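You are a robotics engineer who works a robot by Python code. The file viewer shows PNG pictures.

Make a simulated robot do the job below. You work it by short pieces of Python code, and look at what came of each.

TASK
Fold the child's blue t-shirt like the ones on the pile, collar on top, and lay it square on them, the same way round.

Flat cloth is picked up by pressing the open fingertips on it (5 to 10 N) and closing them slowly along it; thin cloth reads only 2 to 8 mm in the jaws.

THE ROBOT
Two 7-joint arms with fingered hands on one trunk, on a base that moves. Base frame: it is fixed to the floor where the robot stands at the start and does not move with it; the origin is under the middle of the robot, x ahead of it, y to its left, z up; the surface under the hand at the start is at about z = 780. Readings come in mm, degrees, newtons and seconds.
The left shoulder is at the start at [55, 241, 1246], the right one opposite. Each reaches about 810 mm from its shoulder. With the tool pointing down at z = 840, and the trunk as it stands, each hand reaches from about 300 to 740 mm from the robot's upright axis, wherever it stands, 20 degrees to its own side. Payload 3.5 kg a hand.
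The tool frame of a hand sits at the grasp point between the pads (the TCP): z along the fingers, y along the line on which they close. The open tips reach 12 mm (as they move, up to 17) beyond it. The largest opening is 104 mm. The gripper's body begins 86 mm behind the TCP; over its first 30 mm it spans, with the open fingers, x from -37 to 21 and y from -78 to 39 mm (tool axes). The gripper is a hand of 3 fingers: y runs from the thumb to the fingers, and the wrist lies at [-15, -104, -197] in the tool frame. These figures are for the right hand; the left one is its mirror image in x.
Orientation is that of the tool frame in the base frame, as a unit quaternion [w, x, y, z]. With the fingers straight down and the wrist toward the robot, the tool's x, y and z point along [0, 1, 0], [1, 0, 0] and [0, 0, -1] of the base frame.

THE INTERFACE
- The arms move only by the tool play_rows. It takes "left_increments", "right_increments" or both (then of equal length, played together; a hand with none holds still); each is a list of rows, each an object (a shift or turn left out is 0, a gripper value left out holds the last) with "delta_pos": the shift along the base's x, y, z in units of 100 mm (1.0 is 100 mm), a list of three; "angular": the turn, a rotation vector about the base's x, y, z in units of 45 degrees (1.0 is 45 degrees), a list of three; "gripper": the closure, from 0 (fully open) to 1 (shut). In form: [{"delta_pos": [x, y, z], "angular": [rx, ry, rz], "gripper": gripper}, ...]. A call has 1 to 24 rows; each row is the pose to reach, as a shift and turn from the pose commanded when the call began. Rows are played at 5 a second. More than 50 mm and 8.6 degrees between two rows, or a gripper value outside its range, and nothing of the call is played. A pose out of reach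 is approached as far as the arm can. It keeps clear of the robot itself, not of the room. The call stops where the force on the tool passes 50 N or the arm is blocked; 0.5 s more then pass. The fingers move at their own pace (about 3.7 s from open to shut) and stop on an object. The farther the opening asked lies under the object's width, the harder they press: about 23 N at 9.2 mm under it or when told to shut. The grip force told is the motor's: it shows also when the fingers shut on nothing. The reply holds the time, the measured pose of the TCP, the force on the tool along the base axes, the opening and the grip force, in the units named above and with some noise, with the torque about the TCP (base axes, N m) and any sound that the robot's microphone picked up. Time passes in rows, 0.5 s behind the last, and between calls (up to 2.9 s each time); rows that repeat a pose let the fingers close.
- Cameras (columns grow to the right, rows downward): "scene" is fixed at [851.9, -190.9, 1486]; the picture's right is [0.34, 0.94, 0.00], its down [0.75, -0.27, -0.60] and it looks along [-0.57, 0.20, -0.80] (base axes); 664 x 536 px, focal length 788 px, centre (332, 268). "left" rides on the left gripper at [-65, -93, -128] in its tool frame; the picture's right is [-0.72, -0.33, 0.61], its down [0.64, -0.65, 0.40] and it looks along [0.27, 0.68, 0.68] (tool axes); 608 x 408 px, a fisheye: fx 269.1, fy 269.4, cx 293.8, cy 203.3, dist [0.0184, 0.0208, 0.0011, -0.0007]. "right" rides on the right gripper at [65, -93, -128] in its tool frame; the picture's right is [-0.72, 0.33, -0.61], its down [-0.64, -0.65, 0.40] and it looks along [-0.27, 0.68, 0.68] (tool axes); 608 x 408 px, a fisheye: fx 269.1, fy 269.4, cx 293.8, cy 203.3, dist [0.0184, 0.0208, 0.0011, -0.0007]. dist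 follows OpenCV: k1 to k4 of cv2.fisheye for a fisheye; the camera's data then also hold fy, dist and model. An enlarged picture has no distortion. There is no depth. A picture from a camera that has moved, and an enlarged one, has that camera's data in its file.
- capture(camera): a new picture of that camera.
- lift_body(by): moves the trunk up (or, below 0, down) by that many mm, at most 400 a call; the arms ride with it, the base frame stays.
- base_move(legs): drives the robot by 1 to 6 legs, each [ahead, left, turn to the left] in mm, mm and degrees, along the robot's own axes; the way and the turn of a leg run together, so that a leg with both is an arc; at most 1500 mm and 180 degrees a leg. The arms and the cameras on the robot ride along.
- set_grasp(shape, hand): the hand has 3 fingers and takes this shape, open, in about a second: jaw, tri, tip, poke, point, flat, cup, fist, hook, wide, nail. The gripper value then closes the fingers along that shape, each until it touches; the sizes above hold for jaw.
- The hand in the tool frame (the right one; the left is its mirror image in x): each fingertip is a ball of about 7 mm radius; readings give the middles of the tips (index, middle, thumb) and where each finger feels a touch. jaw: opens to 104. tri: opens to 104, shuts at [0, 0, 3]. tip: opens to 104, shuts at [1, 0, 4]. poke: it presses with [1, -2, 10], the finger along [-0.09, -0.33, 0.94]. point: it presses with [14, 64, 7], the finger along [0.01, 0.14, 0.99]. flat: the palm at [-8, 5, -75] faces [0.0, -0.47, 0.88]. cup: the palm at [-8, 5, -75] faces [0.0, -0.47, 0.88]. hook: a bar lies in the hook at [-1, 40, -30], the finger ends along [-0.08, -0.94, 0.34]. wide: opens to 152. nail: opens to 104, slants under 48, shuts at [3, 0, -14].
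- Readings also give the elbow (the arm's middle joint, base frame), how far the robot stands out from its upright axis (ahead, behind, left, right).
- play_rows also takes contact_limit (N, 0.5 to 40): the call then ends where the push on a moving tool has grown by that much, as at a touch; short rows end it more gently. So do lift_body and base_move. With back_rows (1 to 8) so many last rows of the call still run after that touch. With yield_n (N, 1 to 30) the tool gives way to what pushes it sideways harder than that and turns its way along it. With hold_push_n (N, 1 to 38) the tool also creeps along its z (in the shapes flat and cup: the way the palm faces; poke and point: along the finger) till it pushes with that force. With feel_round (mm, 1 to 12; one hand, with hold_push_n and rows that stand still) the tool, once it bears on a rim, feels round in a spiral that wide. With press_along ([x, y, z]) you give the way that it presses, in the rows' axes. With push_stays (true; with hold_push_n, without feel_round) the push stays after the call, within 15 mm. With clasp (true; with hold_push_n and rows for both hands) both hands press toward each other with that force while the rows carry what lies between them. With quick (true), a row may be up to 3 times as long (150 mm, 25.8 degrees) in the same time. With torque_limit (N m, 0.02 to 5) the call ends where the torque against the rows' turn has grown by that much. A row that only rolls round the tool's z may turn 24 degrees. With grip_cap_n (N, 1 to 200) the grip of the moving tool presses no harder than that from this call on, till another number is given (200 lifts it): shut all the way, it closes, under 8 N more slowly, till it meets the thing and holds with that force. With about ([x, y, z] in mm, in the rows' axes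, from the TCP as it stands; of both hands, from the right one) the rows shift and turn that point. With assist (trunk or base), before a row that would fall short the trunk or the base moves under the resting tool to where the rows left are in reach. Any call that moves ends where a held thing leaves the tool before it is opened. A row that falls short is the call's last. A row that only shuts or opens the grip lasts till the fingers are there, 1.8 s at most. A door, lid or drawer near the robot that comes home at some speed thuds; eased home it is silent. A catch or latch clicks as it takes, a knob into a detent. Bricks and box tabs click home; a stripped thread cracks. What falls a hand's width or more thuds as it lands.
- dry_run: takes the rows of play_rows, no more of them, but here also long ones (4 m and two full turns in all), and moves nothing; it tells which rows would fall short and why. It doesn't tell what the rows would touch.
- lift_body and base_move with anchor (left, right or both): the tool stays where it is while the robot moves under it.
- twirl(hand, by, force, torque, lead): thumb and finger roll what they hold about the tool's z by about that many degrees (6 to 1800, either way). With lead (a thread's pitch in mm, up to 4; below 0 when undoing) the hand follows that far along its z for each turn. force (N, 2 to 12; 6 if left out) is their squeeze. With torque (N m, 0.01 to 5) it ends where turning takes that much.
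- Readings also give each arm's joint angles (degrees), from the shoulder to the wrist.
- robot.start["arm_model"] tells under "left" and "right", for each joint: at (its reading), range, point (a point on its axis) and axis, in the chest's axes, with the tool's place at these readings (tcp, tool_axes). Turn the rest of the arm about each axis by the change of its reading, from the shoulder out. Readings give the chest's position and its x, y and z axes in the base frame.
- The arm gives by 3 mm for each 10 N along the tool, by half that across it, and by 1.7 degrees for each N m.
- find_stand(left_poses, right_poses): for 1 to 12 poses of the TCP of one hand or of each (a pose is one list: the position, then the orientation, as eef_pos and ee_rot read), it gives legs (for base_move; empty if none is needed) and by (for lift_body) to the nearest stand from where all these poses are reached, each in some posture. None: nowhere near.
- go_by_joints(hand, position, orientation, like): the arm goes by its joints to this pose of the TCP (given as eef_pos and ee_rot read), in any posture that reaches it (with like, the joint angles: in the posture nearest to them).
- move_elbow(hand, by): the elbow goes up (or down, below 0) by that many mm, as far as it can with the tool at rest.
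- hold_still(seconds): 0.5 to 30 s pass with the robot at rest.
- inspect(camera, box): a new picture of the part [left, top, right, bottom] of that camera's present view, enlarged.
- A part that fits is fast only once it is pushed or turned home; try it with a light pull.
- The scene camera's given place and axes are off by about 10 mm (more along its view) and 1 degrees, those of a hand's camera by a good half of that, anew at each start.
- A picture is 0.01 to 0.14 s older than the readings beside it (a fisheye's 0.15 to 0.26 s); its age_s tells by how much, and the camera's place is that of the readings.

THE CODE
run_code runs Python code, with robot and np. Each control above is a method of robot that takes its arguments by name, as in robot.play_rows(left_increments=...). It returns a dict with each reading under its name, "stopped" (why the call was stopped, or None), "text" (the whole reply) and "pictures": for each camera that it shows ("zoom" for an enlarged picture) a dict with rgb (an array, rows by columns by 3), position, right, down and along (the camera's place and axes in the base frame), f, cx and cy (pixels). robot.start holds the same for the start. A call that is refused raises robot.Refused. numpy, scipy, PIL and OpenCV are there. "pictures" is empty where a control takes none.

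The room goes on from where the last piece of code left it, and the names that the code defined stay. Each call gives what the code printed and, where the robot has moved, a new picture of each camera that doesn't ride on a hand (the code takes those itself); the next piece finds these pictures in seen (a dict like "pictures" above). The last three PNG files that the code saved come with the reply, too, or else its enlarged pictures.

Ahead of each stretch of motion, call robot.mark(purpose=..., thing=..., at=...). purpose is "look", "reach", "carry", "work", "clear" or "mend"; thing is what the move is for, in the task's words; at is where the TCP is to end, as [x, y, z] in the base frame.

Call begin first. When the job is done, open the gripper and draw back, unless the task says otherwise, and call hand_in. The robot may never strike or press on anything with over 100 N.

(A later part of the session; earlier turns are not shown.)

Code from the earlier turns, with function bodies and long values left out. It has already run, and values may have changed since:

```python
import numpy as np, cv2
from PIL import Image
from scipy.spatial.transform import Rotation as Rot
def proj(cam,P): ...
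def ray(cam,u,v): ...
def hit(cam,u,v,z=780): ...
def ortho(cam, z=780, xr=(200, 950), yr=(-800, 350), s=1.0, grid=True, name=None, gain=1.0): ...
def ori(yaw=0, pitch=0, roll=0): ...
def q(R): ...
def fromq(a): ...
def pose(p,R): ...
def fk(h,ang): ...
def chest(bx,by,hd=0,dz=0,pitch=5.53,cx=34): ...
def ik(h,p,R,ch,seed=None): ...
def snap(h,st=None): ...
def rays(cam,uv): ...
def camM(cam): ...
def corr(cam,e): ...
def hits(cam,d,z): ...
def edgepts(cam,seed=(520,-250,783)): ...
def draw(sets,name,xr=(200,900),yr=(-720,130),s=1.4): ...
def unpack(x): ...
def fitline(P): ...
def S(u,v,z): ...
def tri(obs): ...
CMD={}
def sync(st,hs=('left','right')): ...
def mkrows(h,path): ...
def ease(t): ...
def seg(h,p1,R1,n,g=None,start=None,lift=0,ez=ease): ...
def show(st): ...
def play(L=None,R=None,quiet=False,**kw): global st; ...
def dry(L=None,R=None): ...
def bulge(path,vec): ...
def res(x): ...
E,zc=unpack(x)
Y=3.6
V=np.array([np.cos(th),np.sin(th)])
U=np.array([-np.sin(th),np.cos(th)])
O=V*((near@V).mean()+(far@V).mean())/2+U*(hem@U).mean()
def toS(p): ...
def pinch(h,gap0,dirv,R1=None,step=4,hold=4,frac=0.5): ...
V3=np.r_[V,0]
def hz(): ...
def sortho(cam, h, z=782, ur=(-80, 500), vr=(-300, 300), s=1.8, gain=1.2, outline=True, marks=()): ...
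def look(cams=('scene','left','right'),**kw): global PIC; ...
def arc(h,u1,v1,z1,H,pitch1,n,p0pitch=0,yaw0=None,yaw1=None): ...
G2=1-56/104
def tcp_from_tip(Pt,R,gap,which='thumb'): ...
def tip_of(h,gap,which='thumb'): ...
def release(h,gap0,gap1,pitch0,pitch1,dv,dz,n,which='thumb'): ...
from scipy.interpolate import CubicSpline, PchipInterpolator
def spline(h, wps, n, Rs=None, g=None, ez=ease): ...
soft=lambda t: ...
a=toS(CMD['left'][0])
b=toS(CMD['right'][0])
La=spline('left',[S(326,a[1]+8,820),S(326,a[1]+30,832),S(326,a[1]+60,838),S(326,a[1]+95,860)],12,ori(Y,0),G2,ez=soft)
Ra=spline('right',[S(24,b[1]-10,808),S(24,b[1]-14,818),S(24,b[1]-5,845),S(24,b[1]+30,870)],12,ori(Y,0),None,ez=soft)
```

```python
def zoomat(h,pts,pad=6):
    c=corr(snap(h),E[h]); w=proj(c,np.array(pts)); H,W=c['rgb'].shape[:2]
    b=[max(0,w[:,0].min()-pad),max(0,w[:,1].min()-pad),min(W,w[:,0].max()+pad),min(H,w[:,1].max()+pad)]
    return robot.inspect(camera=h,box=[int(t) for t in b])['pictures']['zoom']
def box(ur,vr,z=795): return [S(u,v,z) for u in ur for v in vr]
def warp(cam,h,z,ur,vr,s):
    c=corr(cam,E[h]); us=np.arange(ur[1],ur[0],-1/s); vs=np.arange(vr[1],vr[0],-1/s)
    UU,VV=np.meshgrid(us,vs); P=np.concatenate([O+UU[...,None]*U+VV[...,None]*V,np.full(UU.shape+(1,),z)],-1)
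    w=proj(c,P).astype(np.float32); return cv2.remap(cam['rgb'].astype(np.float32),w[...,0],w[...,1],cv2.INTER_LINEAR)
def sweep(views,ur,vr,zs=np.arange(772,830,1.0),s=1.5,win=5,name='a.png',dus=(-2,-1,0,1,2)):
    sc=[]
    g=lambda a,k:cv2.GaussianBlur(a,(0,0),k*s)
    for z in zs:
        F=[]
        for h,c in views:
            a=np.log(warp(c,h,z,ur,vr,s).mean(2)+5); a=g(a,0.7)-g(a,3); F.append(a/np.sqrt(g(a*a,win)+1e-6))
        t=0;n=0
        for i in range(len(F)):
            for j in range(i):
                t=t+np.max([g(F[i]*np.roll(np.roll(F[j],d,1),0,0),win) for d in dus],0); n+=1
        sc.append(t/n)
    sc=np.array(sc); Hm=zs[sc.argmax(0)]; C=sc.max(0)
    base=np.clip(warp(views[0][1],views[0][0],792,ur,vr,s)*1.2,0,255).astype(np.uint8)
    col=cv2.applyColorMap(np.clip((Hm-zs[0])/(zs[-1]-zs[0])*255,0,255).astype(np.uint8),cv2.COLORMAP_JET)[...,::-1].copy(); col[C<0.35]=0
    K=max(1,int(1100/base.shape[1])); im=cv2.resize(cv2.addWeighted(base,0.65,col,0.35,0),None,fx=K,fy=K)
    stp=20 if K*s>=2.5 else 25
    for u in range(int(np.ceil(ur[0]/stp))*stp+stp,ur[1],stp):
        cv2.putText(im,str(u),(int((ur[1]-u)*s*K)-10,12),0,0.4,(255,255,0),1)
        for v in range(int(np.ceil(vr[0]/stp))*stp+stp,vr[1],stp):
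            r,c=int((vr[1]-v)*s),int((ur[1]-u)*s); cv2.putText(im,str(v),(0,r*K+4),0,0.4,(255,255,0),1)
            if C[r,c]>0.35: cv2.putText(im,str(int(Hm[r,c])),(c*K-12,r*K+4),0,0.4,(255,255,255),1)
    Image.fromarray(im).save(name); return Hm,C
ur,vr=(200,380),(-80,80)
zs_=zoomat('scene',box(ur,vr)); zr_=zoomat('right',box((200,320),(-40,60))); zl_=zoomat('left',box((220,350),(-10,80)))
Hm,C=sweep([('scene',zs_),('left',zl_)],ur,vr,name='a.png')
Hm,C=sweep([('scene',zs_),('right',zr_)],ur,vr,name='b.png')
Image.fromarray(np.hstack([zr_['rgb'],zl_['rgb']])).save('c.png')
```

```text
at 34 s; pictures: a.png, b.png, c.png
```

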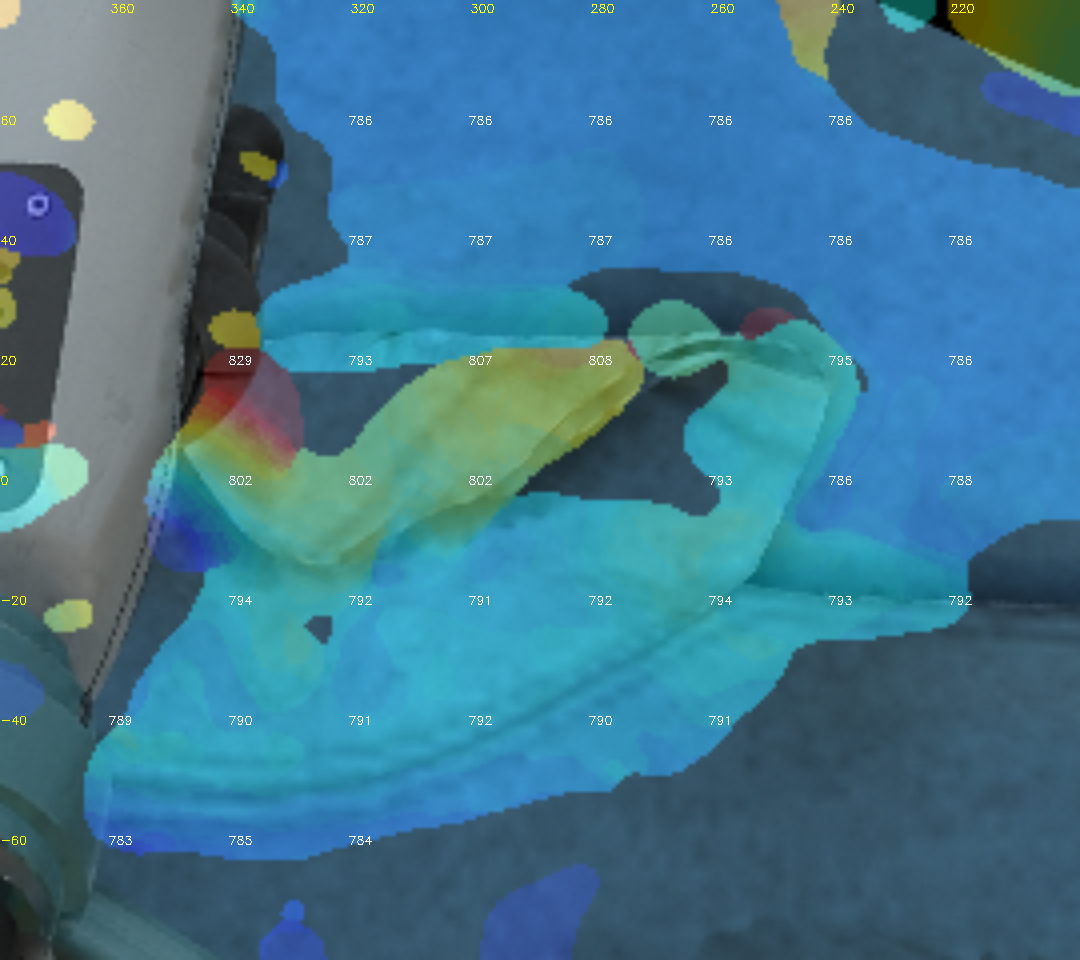

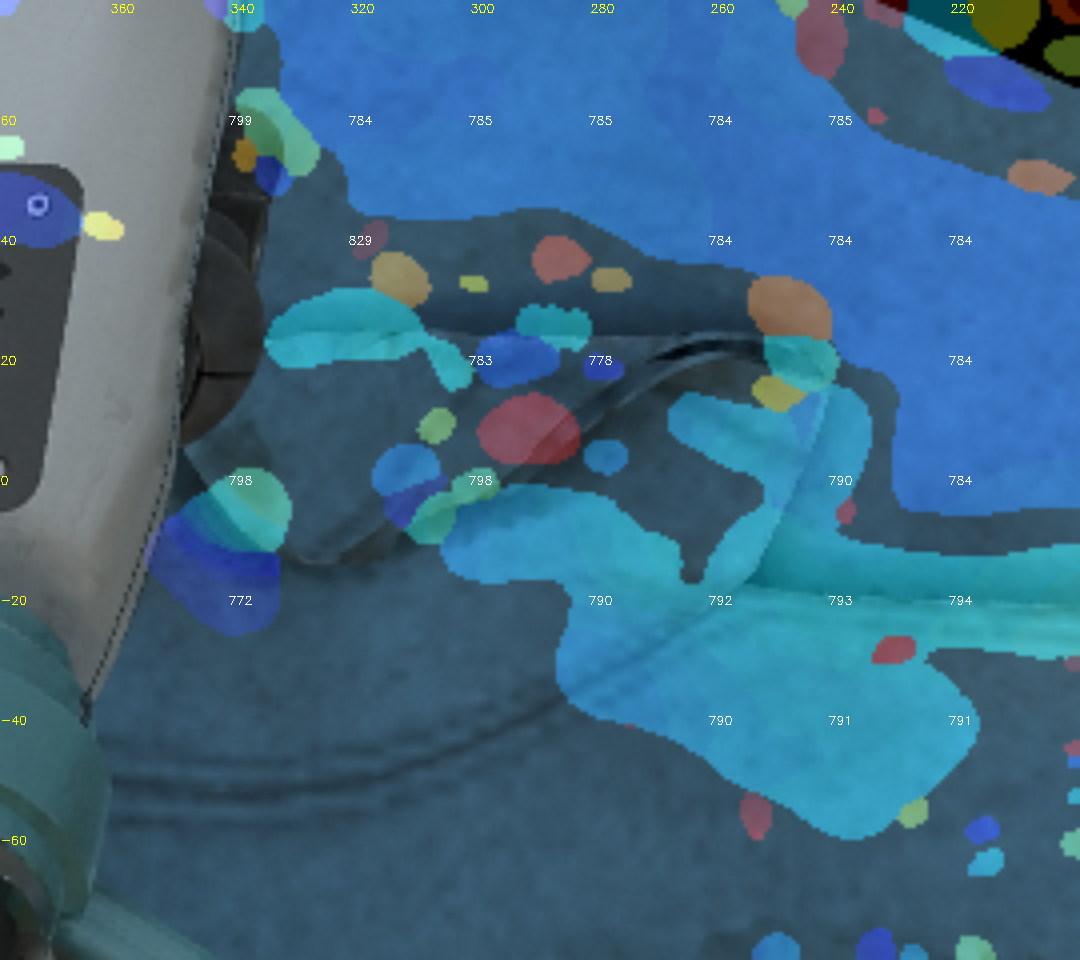

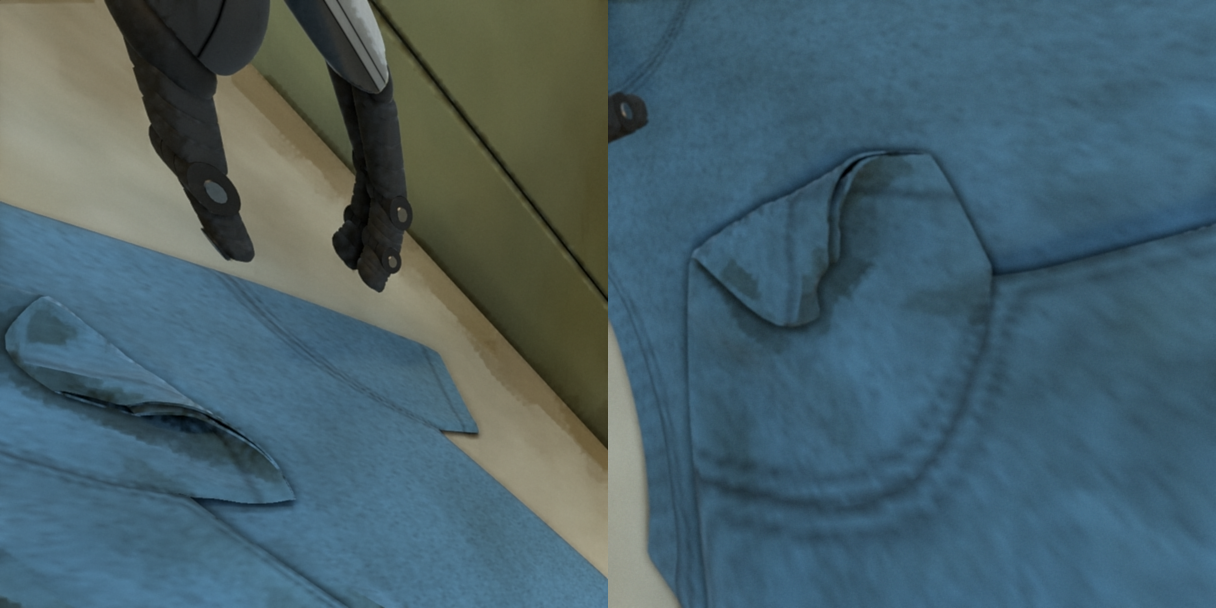

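```python
La=spline('left',[S(320,60,852),S(314,14,830),S(313,7,804)],9,ori(Y,0),G2)
p=La[-1]
for i in range(1,16):
    t=soft(i/15); v=7+108*t; La.append((S(313+14*t,v,803.5+max(0,v-75)**2/40**2*22),ori(Y,0),G2))
Ra=seg('right',S(27,100,850),ori(Y,0),24,1-44/104)
dry(La,Ra)
robot.mark(purpose='mend',thing="blue t-shirt, smooth the turned-back sleeve tip",at=[float(a) for a in La[-1][0]])
play(La,Ra)
look()
```

```text
every row is in reach
left fingertips at the last pose, as now bent (base frame): [[702.0, -72.0, 820.0], [701.0, -55.0, 820.0], [631.0, -70.0, 821.0]]
right fingertips at the last pose, as now bent (base frame): [[697.0, -361.0, 846.0], [698.0, -378.0, 846.0], [644.0, -370.0, 847.0]]
t 39.5 stopped None
left [667.4, -68.0, 824.1] F [0.1, 0.4, 0.2] T [-0.06, 0.04, -0.04] gap 54.4 gf 0.0 tips [[-6.8, 34.6, 3.8], [11.7, 34.9, 4.2], [0.1, -36.2, 3.5]] 
    J [69.1, 23.0, -90.9, 70.5, 34.1, -52.2, 68.2] elb [363.0, 112.0, 1118.0] err [-0.2  0.2 -1.4] [0.  0.  0.3]
right [670.7, -368.4, 850.1] F [0.1, -0.2, -0.3] T [0.05, 0.0, 0.04] gap 42.7 gf 0.1 tips [[5.5, 28.9, 4.0], [-10.6, 29.2, 4.6], [-0.1, -30.5, 3.3]] 
    J [38.0, 16.7, -34.1, 83.1, 11.4, -70.3, 32.7] elb [331.0, -536.0, 1012.0] err [-0.8  0.1  0.1] [ 0.  -0.2 -0.1]
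  | left joints allow a turn about the tool's z of: [30.0, -70.0]
  | right joints allow a turn about the tool's z of: [90.0, -90.0]
  | trunk travel left (down, up): [-342.0, 412.0]
  | robot x, y, heading: [74.3, -239.7, 4.3]
  | chest position: [110.4, -240.2, 1248.9]
  | chest axes: [[0.9927, 0.0737, -0.0956], [-0.074, 0.9973, 0.0], [0.0953, 0.007, 0.9954]]
at 40 s; pictures: scene, a.png, b.png, c.png
```

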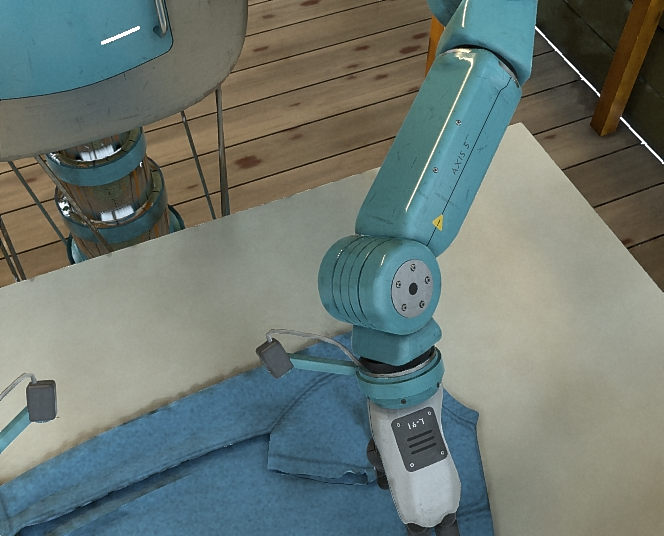

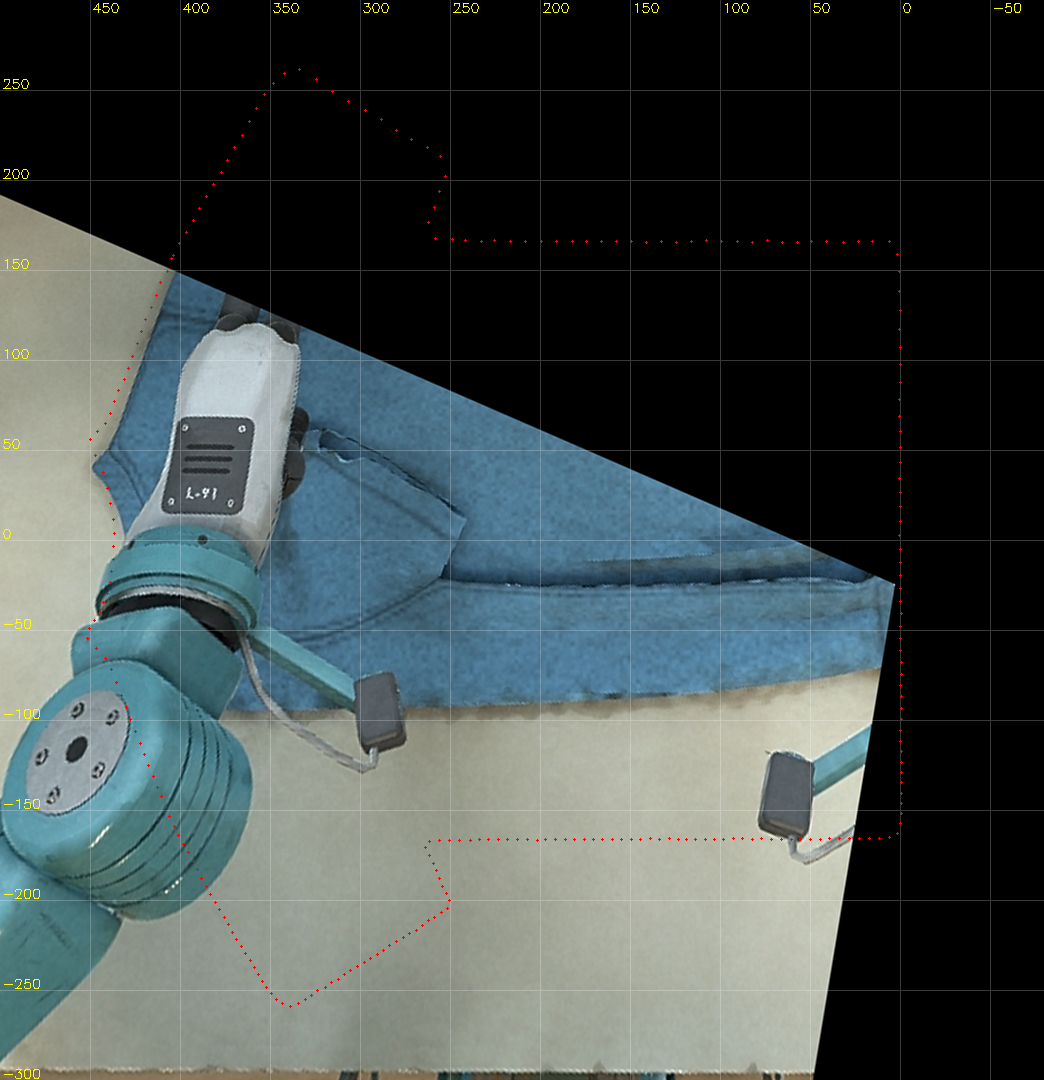

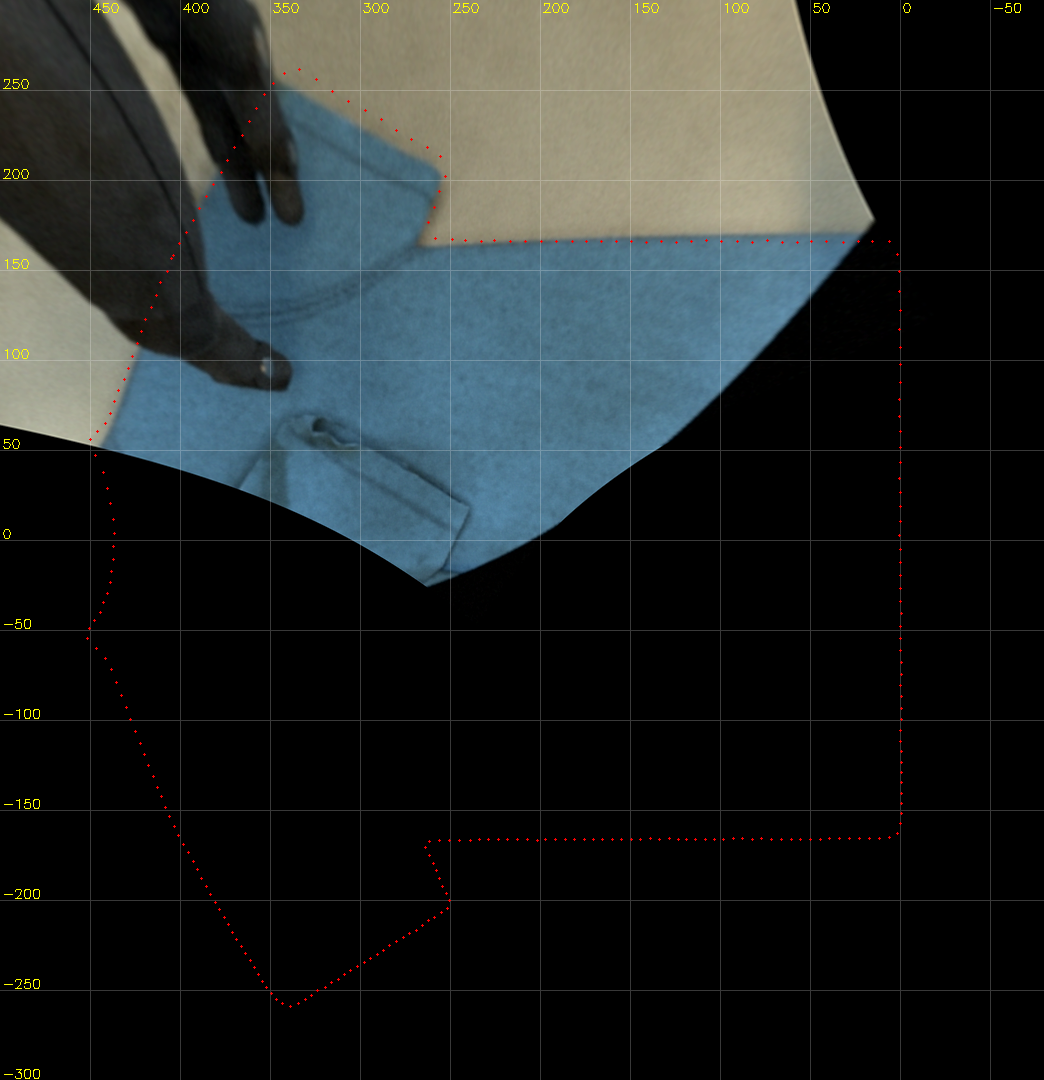

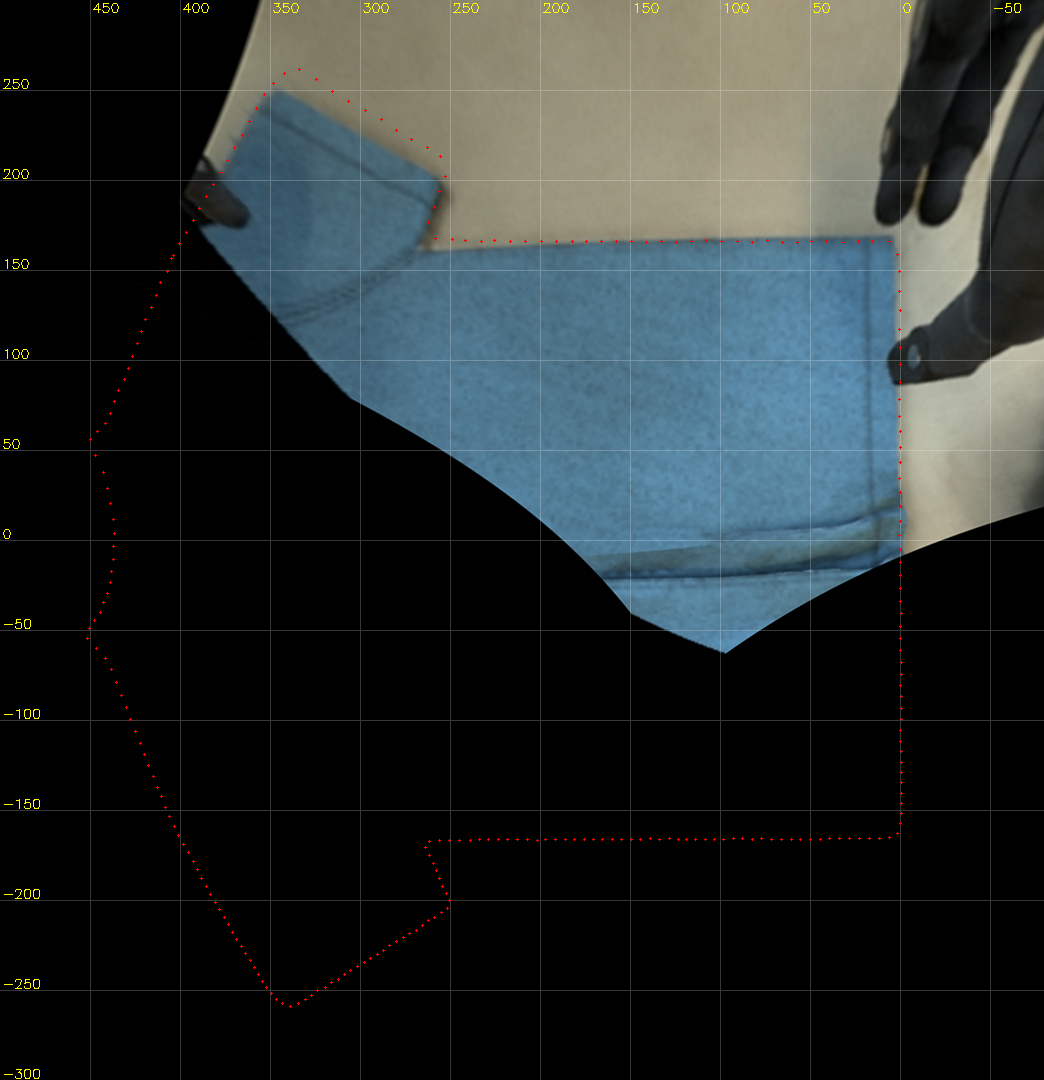

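```python
Lp=[(S(331,216,830),ori(Y,1),None),(S(331,216,790),ori(Y,1),None),(S(331,150,865),ori(Y,-10),None),(S(331,80,885),ori(Y,-25),None),(S(331,-20,810),ori(Y,-42),None)]
Rp=[(S(27,142,830),ori(Y,1),None),(S(27,142,790),ori(Y,1),None),(S(27,130,815),ori(Y,-10),None),(S(27,100,830),ori(Y,-25),None),(S(27,60,805),ori(Y,-45),None)]
dry(Lp,Rp)
r=robot.find_stand(left_poses=[pose(p,R) for p,R,_ in Lp],right_poses=[pose(p,R) for p,R,_ in Rp]); print(r['text'] if r else r)
for dz in (0,-60,-100,-140):
    ch=chest(76.5,-242.7,4.3,dz)
    print(dz,[ (round(ik('left',p,R,ch,seed=[60,10,-40,50,20,-50,40])[1]),ik('left',p,R,ch,seed=[60,10,-40,50,20,-50,40])[0][3].round()) for p,R,_ in Lp])
```

```text
left hand would fall short: row 1, 2 (row 1: the arm is stretched; short by 16.0 mm and 0.0 degrees; another posture of the arm reaches the last pose; with assist the robot looks for a place from which the rows are in reach)
left fingertips at the last pose, as now bent (base frame): [[561.0, -77.0, 829.0], [560.0, -60.0, 829.0], [507.0, -74.0, 782.0]]
right fingertips at the last pose, as now bent (base frame): [[654.0, -364.0, 823.0], [655.0, -380.0, 823.0], [612.0, -372.0, 782.0]]
legs: [[75.0, -75.0, 0.0]]
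by: -100.0
0 [(9, np.float64(11.0)), (21, np.float64(11.0)), (0, np.float64(73.0)), (0, np.float64(101.0)), (0, np.float64(99.0))]
-60 [(0, np.float64(26.0)), (5, np.float64(11.0)), (0, np.float64(81.0)), (0, np.float64(109.0)), (0, np.float64(112.0))]
-100 [(0, np.float64(37.0)), (0, np.float64(26.0)), (0, np.float64(85.0)), (0, np.float64(113.0)), (0, np.float64(120.0))]
-140 [(0, np.float64(42.0)), (0, np.float64(37.0)), (0, np.float64(87.0)), (0, np.float64(116.0)), (0, np.float64(127.0))]
at 40 s; pictures: scene
```

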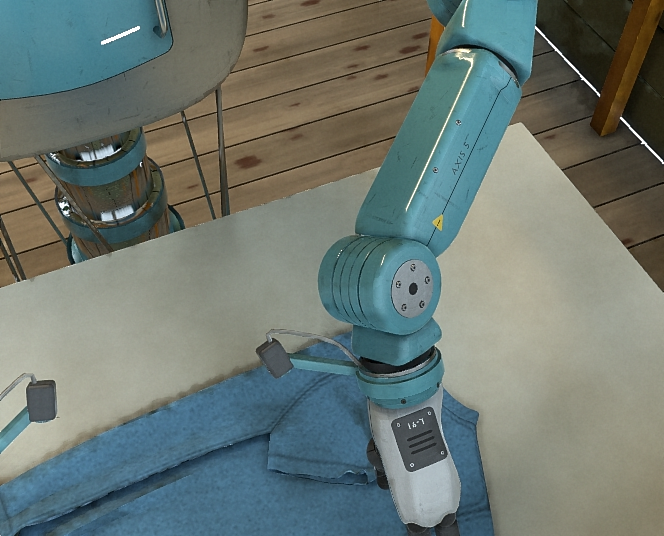

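```python
robot.mark(purpose='reach',thing="blue t-shirt, far sleeve and far hem corner",at=[float(a) for a in S(331,216,793)])
st=robot.lift_body(by=-110,anchor='both'); show(st); sync(st)
G3=1-48/104; G4=1-36/104
La=spline('left',[S(330,190,822),S(331,216,803)],9,ori(Y,1.5),G3); Ra=spline('right',[S(27,135,822),S(27,142,803)],9,ori(Y,1),G4)
dry(La,Ra)
```

```text
t 41.9 stopped None
left [667.1, -68.0, 825.1] F [0.1, -0.2, 0.0] T [0.03, 0.02, 0.0] gap 54.4 gf 0.1 tips [[-6.8, 34.6, 3.8], [11.7, 34.9, 4.2], [0.1, -36.2, 3.5]] 
    J [83.7, 32.4, -87.8, 94.3, 40.3, -68.8, 70.5] elb [392.0, 160.0, 1058.0] err [-0.5  0.2 -0.4] [0.  0.  0.3]
right [671.2, -368.8, 850.7] F [-0.2, -0.1, -0.6] T [0.03, -0.08, 0.0] gap 42.7 gf 0.2 tips [[5.5, 28.9, 4.0], [-10.6, 29.2, 4.6], [-0.1, -30.5, 3.3]] 
    J [46.9, 19.5, -30.4, 103.1, 15.9, -92.2, 33.3] elb [377.0, -549.0, 918.0] err [-0.3 -0.3  0.7] [ 0.  -0.2 -0.1]
  | trunk travel left (down, up): [-232.0, 522.0]
  | robot x, y, heading: [74.3, -239.7, 4.3]
  | chest position: [143.1, -237.7, 1140.2]
  | chest axes: [[0.9798, 0.0727, -0.1864], [-0.074, 0.9973, 0.0], [0.1859, 0.0138, 0.9825]]
every row is in reach
left fingertips at the last pose, as now bent (base frame): [[803.0, -62.0, 797.0], [802.0, -45.0, 797.0], [732.0, -60.0, 800.0]]
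right fingertips at the last pose, as now bent (base frame): [[742.0, -358.0, 798.0], [743.0, -375.0, 798.0], [683.0, -368.0, 800.0]]
at 42 s; pictures: scene
```

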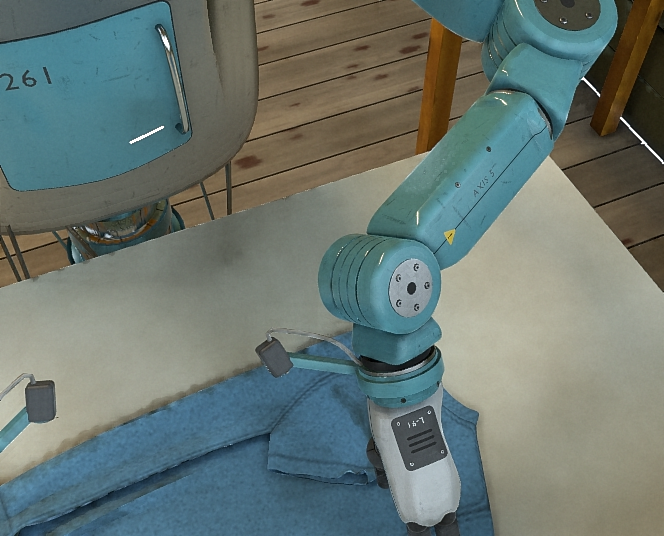

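```python
play(La,Ra,quiet=True)
play([La[-1]]*7,[Ra[-1]]*7,hold_push_n=8)
za,zb=hz()
```

```text
t 46.2 stopped None
left [768.7, -58.4, 793.1] F [-0.1, 0.6, 8.9] T [0.11, -0.24, 0.04] gap 47.5 gf 0.1 tips [[-6.1, 32.0, 4.0], [11.6, 30.5, 3.2], [0.1, -31.8, 3.0]] 
    J [82.5, 15.6, -84.4, 53.1, 48.7, -52.7, 48.0] elb [424.0, 78.0, 1046.0] err [ 0.5 -0.6 -9.9] [ 0.4 -1.  -0.3]
right [713.6, -365.0, 792.8] F [-1.1, -1.4, 8.2] T [0.02, -0.16, 0.0] gap 34.9 gf 0.1 tips [[6.3, 24.6, 4.3], [-10.7, 24.4, 4.0], [-0.5, -25.9, 3.8]] 
    J [48.6, 15.8, -31.9, 85.0, 14.2, -78.6, 30.3] elb [385.0, -529.0, 919.0] err [  0.2   0.9 -10.2] [ 0.  -0.2 -0.1]
  | left_mean force: [0.29, 0.4, 4.71]
  | right_mean force: [-0.25, -0.68, 4.43]
  | left joints allow a turn about the tool's z of: [40.0, -40.0]
  | right joints allow a turn about the tool's z of: [90.0, -90.0]
  | trunk travel left (down, up): [-232.0, 522.0]
  | robot x, y, heading: [74.3, -239.7, 4.3]
  | chest position: [141.3, -237.9, 1140.3]
  | chest axes: [[0.9801, 0.0727, -0.1846], [-0.074, 0.9973, 0.0], [0.1841, 0.0136, 0.9828]]
at 46 s; pictures: scene, 108_zoom.png, 109_zoom.png
```

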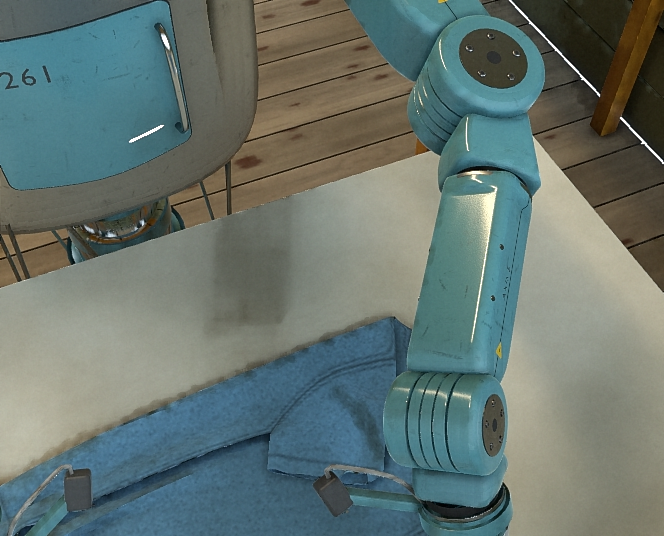

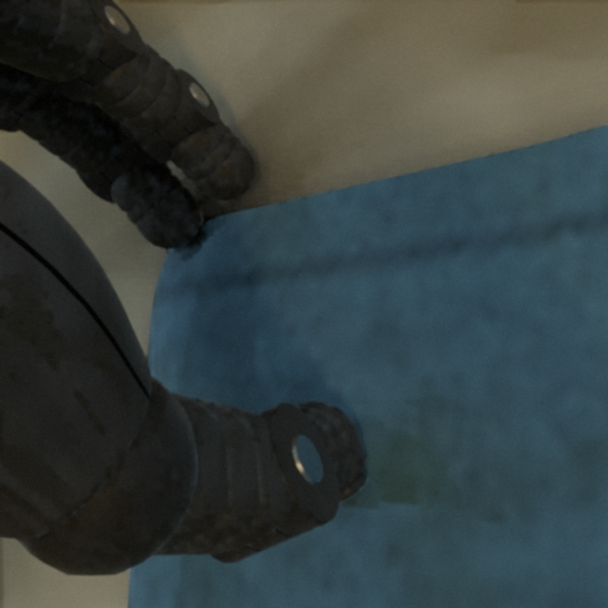

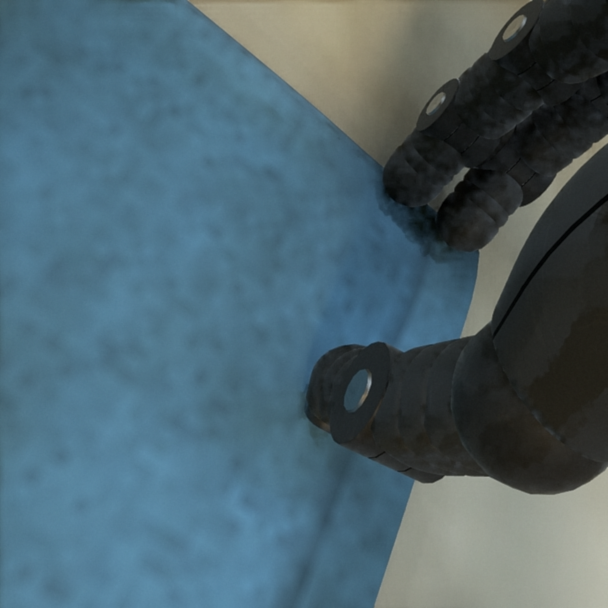

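```python
CMD['left'][0][2]=790.5; CMD['right'][0][2]=790.4
La=pinch('left',48,-V3,ori(Y,-0.3),step=3.3,hold=4,frac=0.48); Ra=pinch('right',36,-V3,ori(Y,0.2),step=3.3,hold=4,frac=0.05)
Ra=[(Ra[0][0],Ra[0][1],G4)]*(len(La)-len(Ra))+Ra
play(La,Ra,hold_push_n=8)
za,zb=hz()
S_=snap('scene'); Image.fromarray(sortho(S_,'scene',z=786)).save('a.png'); Image.fromarray(np.hstack([za['rgb'],zb['rgb']])).save('b.png'); Image.fromarray(sortho(snap('right'),'right',z=785)).save('c.png')
```

```text
t 50.1 stopped None
left [748.4, -59.7, 791.6] F [1.2, 1.2, 9.1] T [-0.03, 0.01, -0.01] gap 6.5 gf 22.9 tips [[-6.4, 10.7, 4.2], [11.0, 7.0, 1.7], [-0.9, -3.1, 1.0]] 
    J [81.1, 20.8, -84.9, 64.4, 43.4, -55.0, 55.4] elb [414.0, 104.0, 1041.0] err [ 1.3 -0.5  1.1] [-0.1 -0.6 -0.4]
right [712.2, -365.3, 791.8] F [1.1, -1.0, 9.1] T [0.1, -0.13, -0.01] gap 3.4 gf 22.9 tips [[7.9, 6.9, 2.5], [-11.0, 6.2, 2.5], [1.1, -3.5, 0.1]] 
    J [47.6, 16.4, -31.8, 86.3, 14.1, -77.6, 30.2] elb [381.0, -532.0, 916.0] err [0.4 0.7 1.4] [ 0.2 -0.4  0.4]
  | left_mean force: [2.28, 1.09, 9.35]
  | left_touch: [[-10.6, 11.3, 11.8], -, -]
  | right_mean force: [0.76, -0.58, 8.74]
  | left joints allow a turn about the tool's z of: [60.0, -60.0]
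  | right joints allow a turn about the tool's z of: [90.0, -90.0]
  | trunk travel left (down, up): [-232.0, 522.0]
  | robot x, y, heading: [74.3, -239.7, 4.3]
  | chest position: [141.5, -237.9, 1140.3]
  | chest axes: [[0.9801, 0.0727, -0.1848], [-0.0739, 0.9973, 0.0], [0.1843, 0.0136, 0.9828]]
at 51 s; pictures: scene, a.png, b.png, c.png
```

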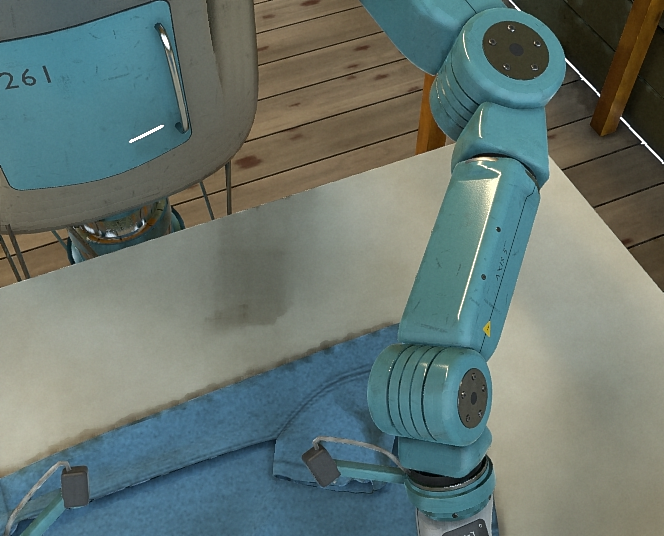

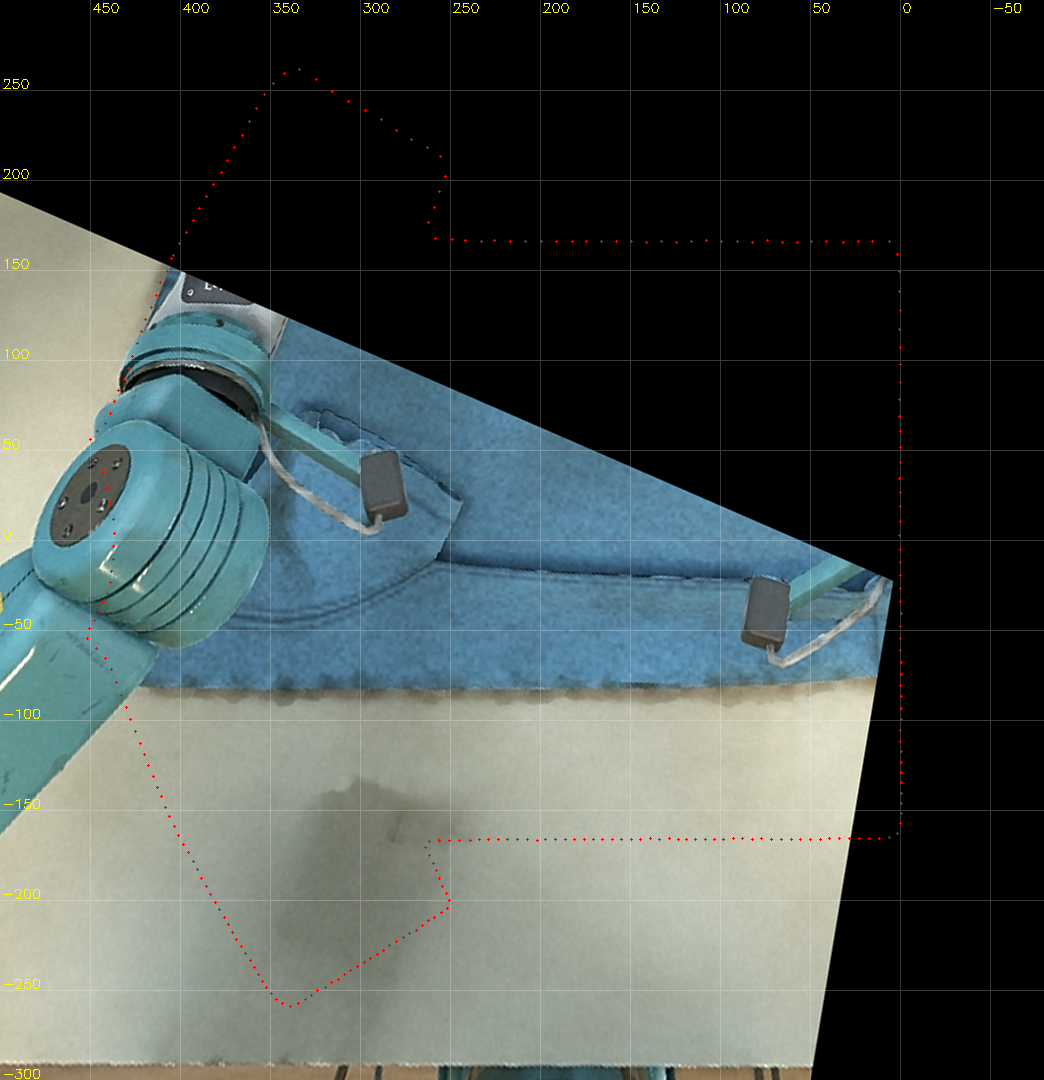

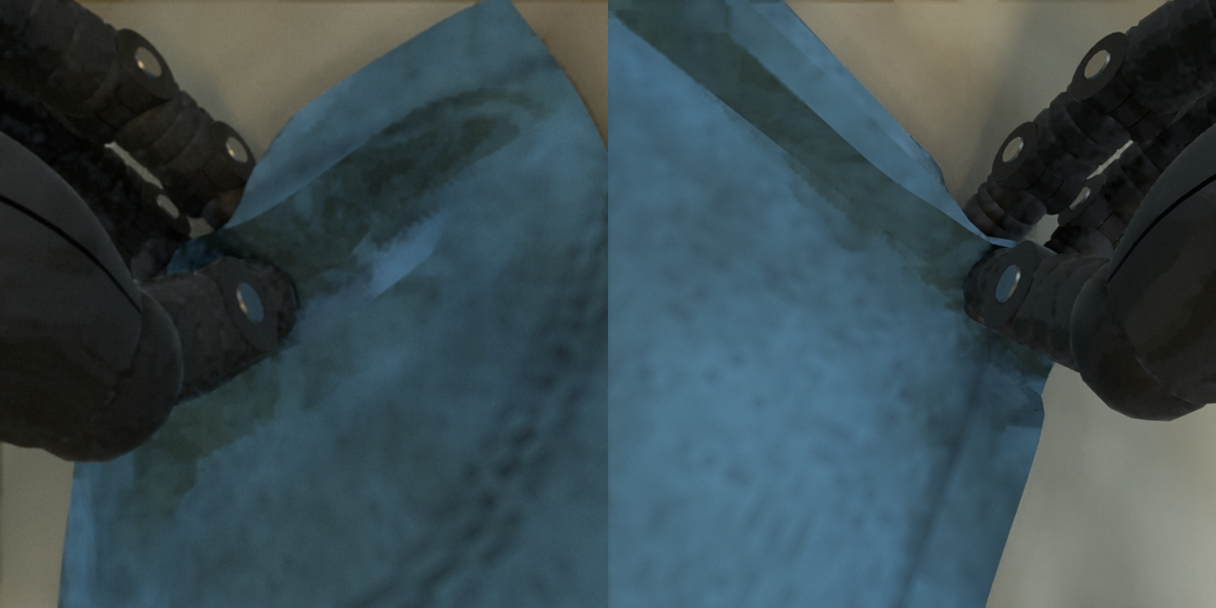

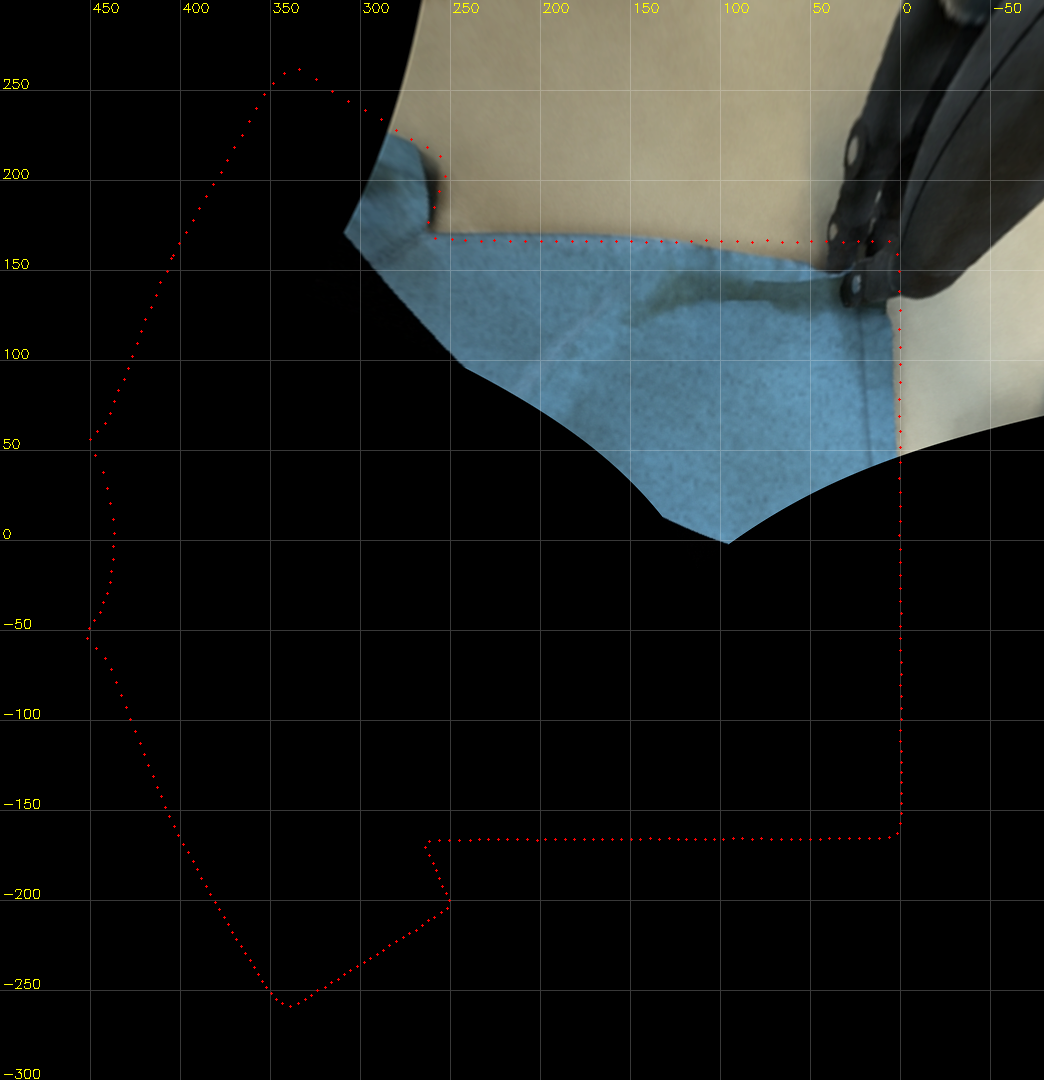

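```python
CMD['left'][0][2]=789.0; CMD['right'][0][2]=789.2
La=arc('left',331,-14,813,80,-33,22,-0.3); Ra=arc('right',27,48,805,30,-33,22,0.2)
dry(La,Ra)
robot.mark(purpose='work',thing="fold the far side of the blue t-shirt in",at=[float(a) for a in La[-1][0]])
play(La,Ra)
look(z=790,vr=(-200,280),outline=False)
```

```text
every row is in reach
left fingertips at the last pose, as now bent (base frame): [[550.0, -79.0, 812.0], [545.0, -61.0, 812.0], [536.0, -73.0, 807.0]]
right fingertips at the last pose, as now bent (base frame): [[627.0, -363.0, 802.0], [627.0, -382.0, 803.0], [616.0, -371.0, 799.0]]
t 56.3 stopped None
left [538.0, -72.2, 809.7] F [0.1, 0.4, 0.2] T [-0.02, 0.05, -0.04] gap 6.3 gf 23.2 tips [[-6.4, 10.7, 4.2], [11.0, 7.0, 1.7], [-0.9, -2.3, -0.3]] 
    J [60.3, 43.4, -99.0, 129.1, -26.9, -88.0, 97.4] elb [310.0, 203.0, 976.0] err [-0.6  0.1 -3.3] [ 0.3 -0.3 -0.1]
right [618.8, -371.2, 801.7] F [-1.9, 1.5, -0.4] T [-0.08, -0.19, -0.18] gap 0.0 gf 23.3 tips [[8.3, 5.7, 4.7], [-11.0, 6.2, 2.5], [0.0, -3.7, 2.5]] 
    J [13.8, 25.7, -32.9, 120.1, -25.8, -55.7, 51.3] elb [228.0, -589.0, 857.0] err [-0.8  0.6 -3.3] [-0.1  0.4  0.4]
  | left joints allow a turn about the tool's z of: [100.0, -90.0]
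  | right joints allow a turn about the tool's z of: [50.0, -310.0]
  | trunk travel left (down, up): [-232.0, 522.0]
  | robot x, y, heading: [74.3, -239.7, 4.3]
  | chest position: [143.6, -237.7, 1138.2]
  | chest axes: [[0.9794, 0.0727, -0.1881], [-0.074, 0.9973, 0.0], [0.1876, 0.014, 0.9821]]
at 56 s; pictures: scene, a.png, b.png, c.png
```

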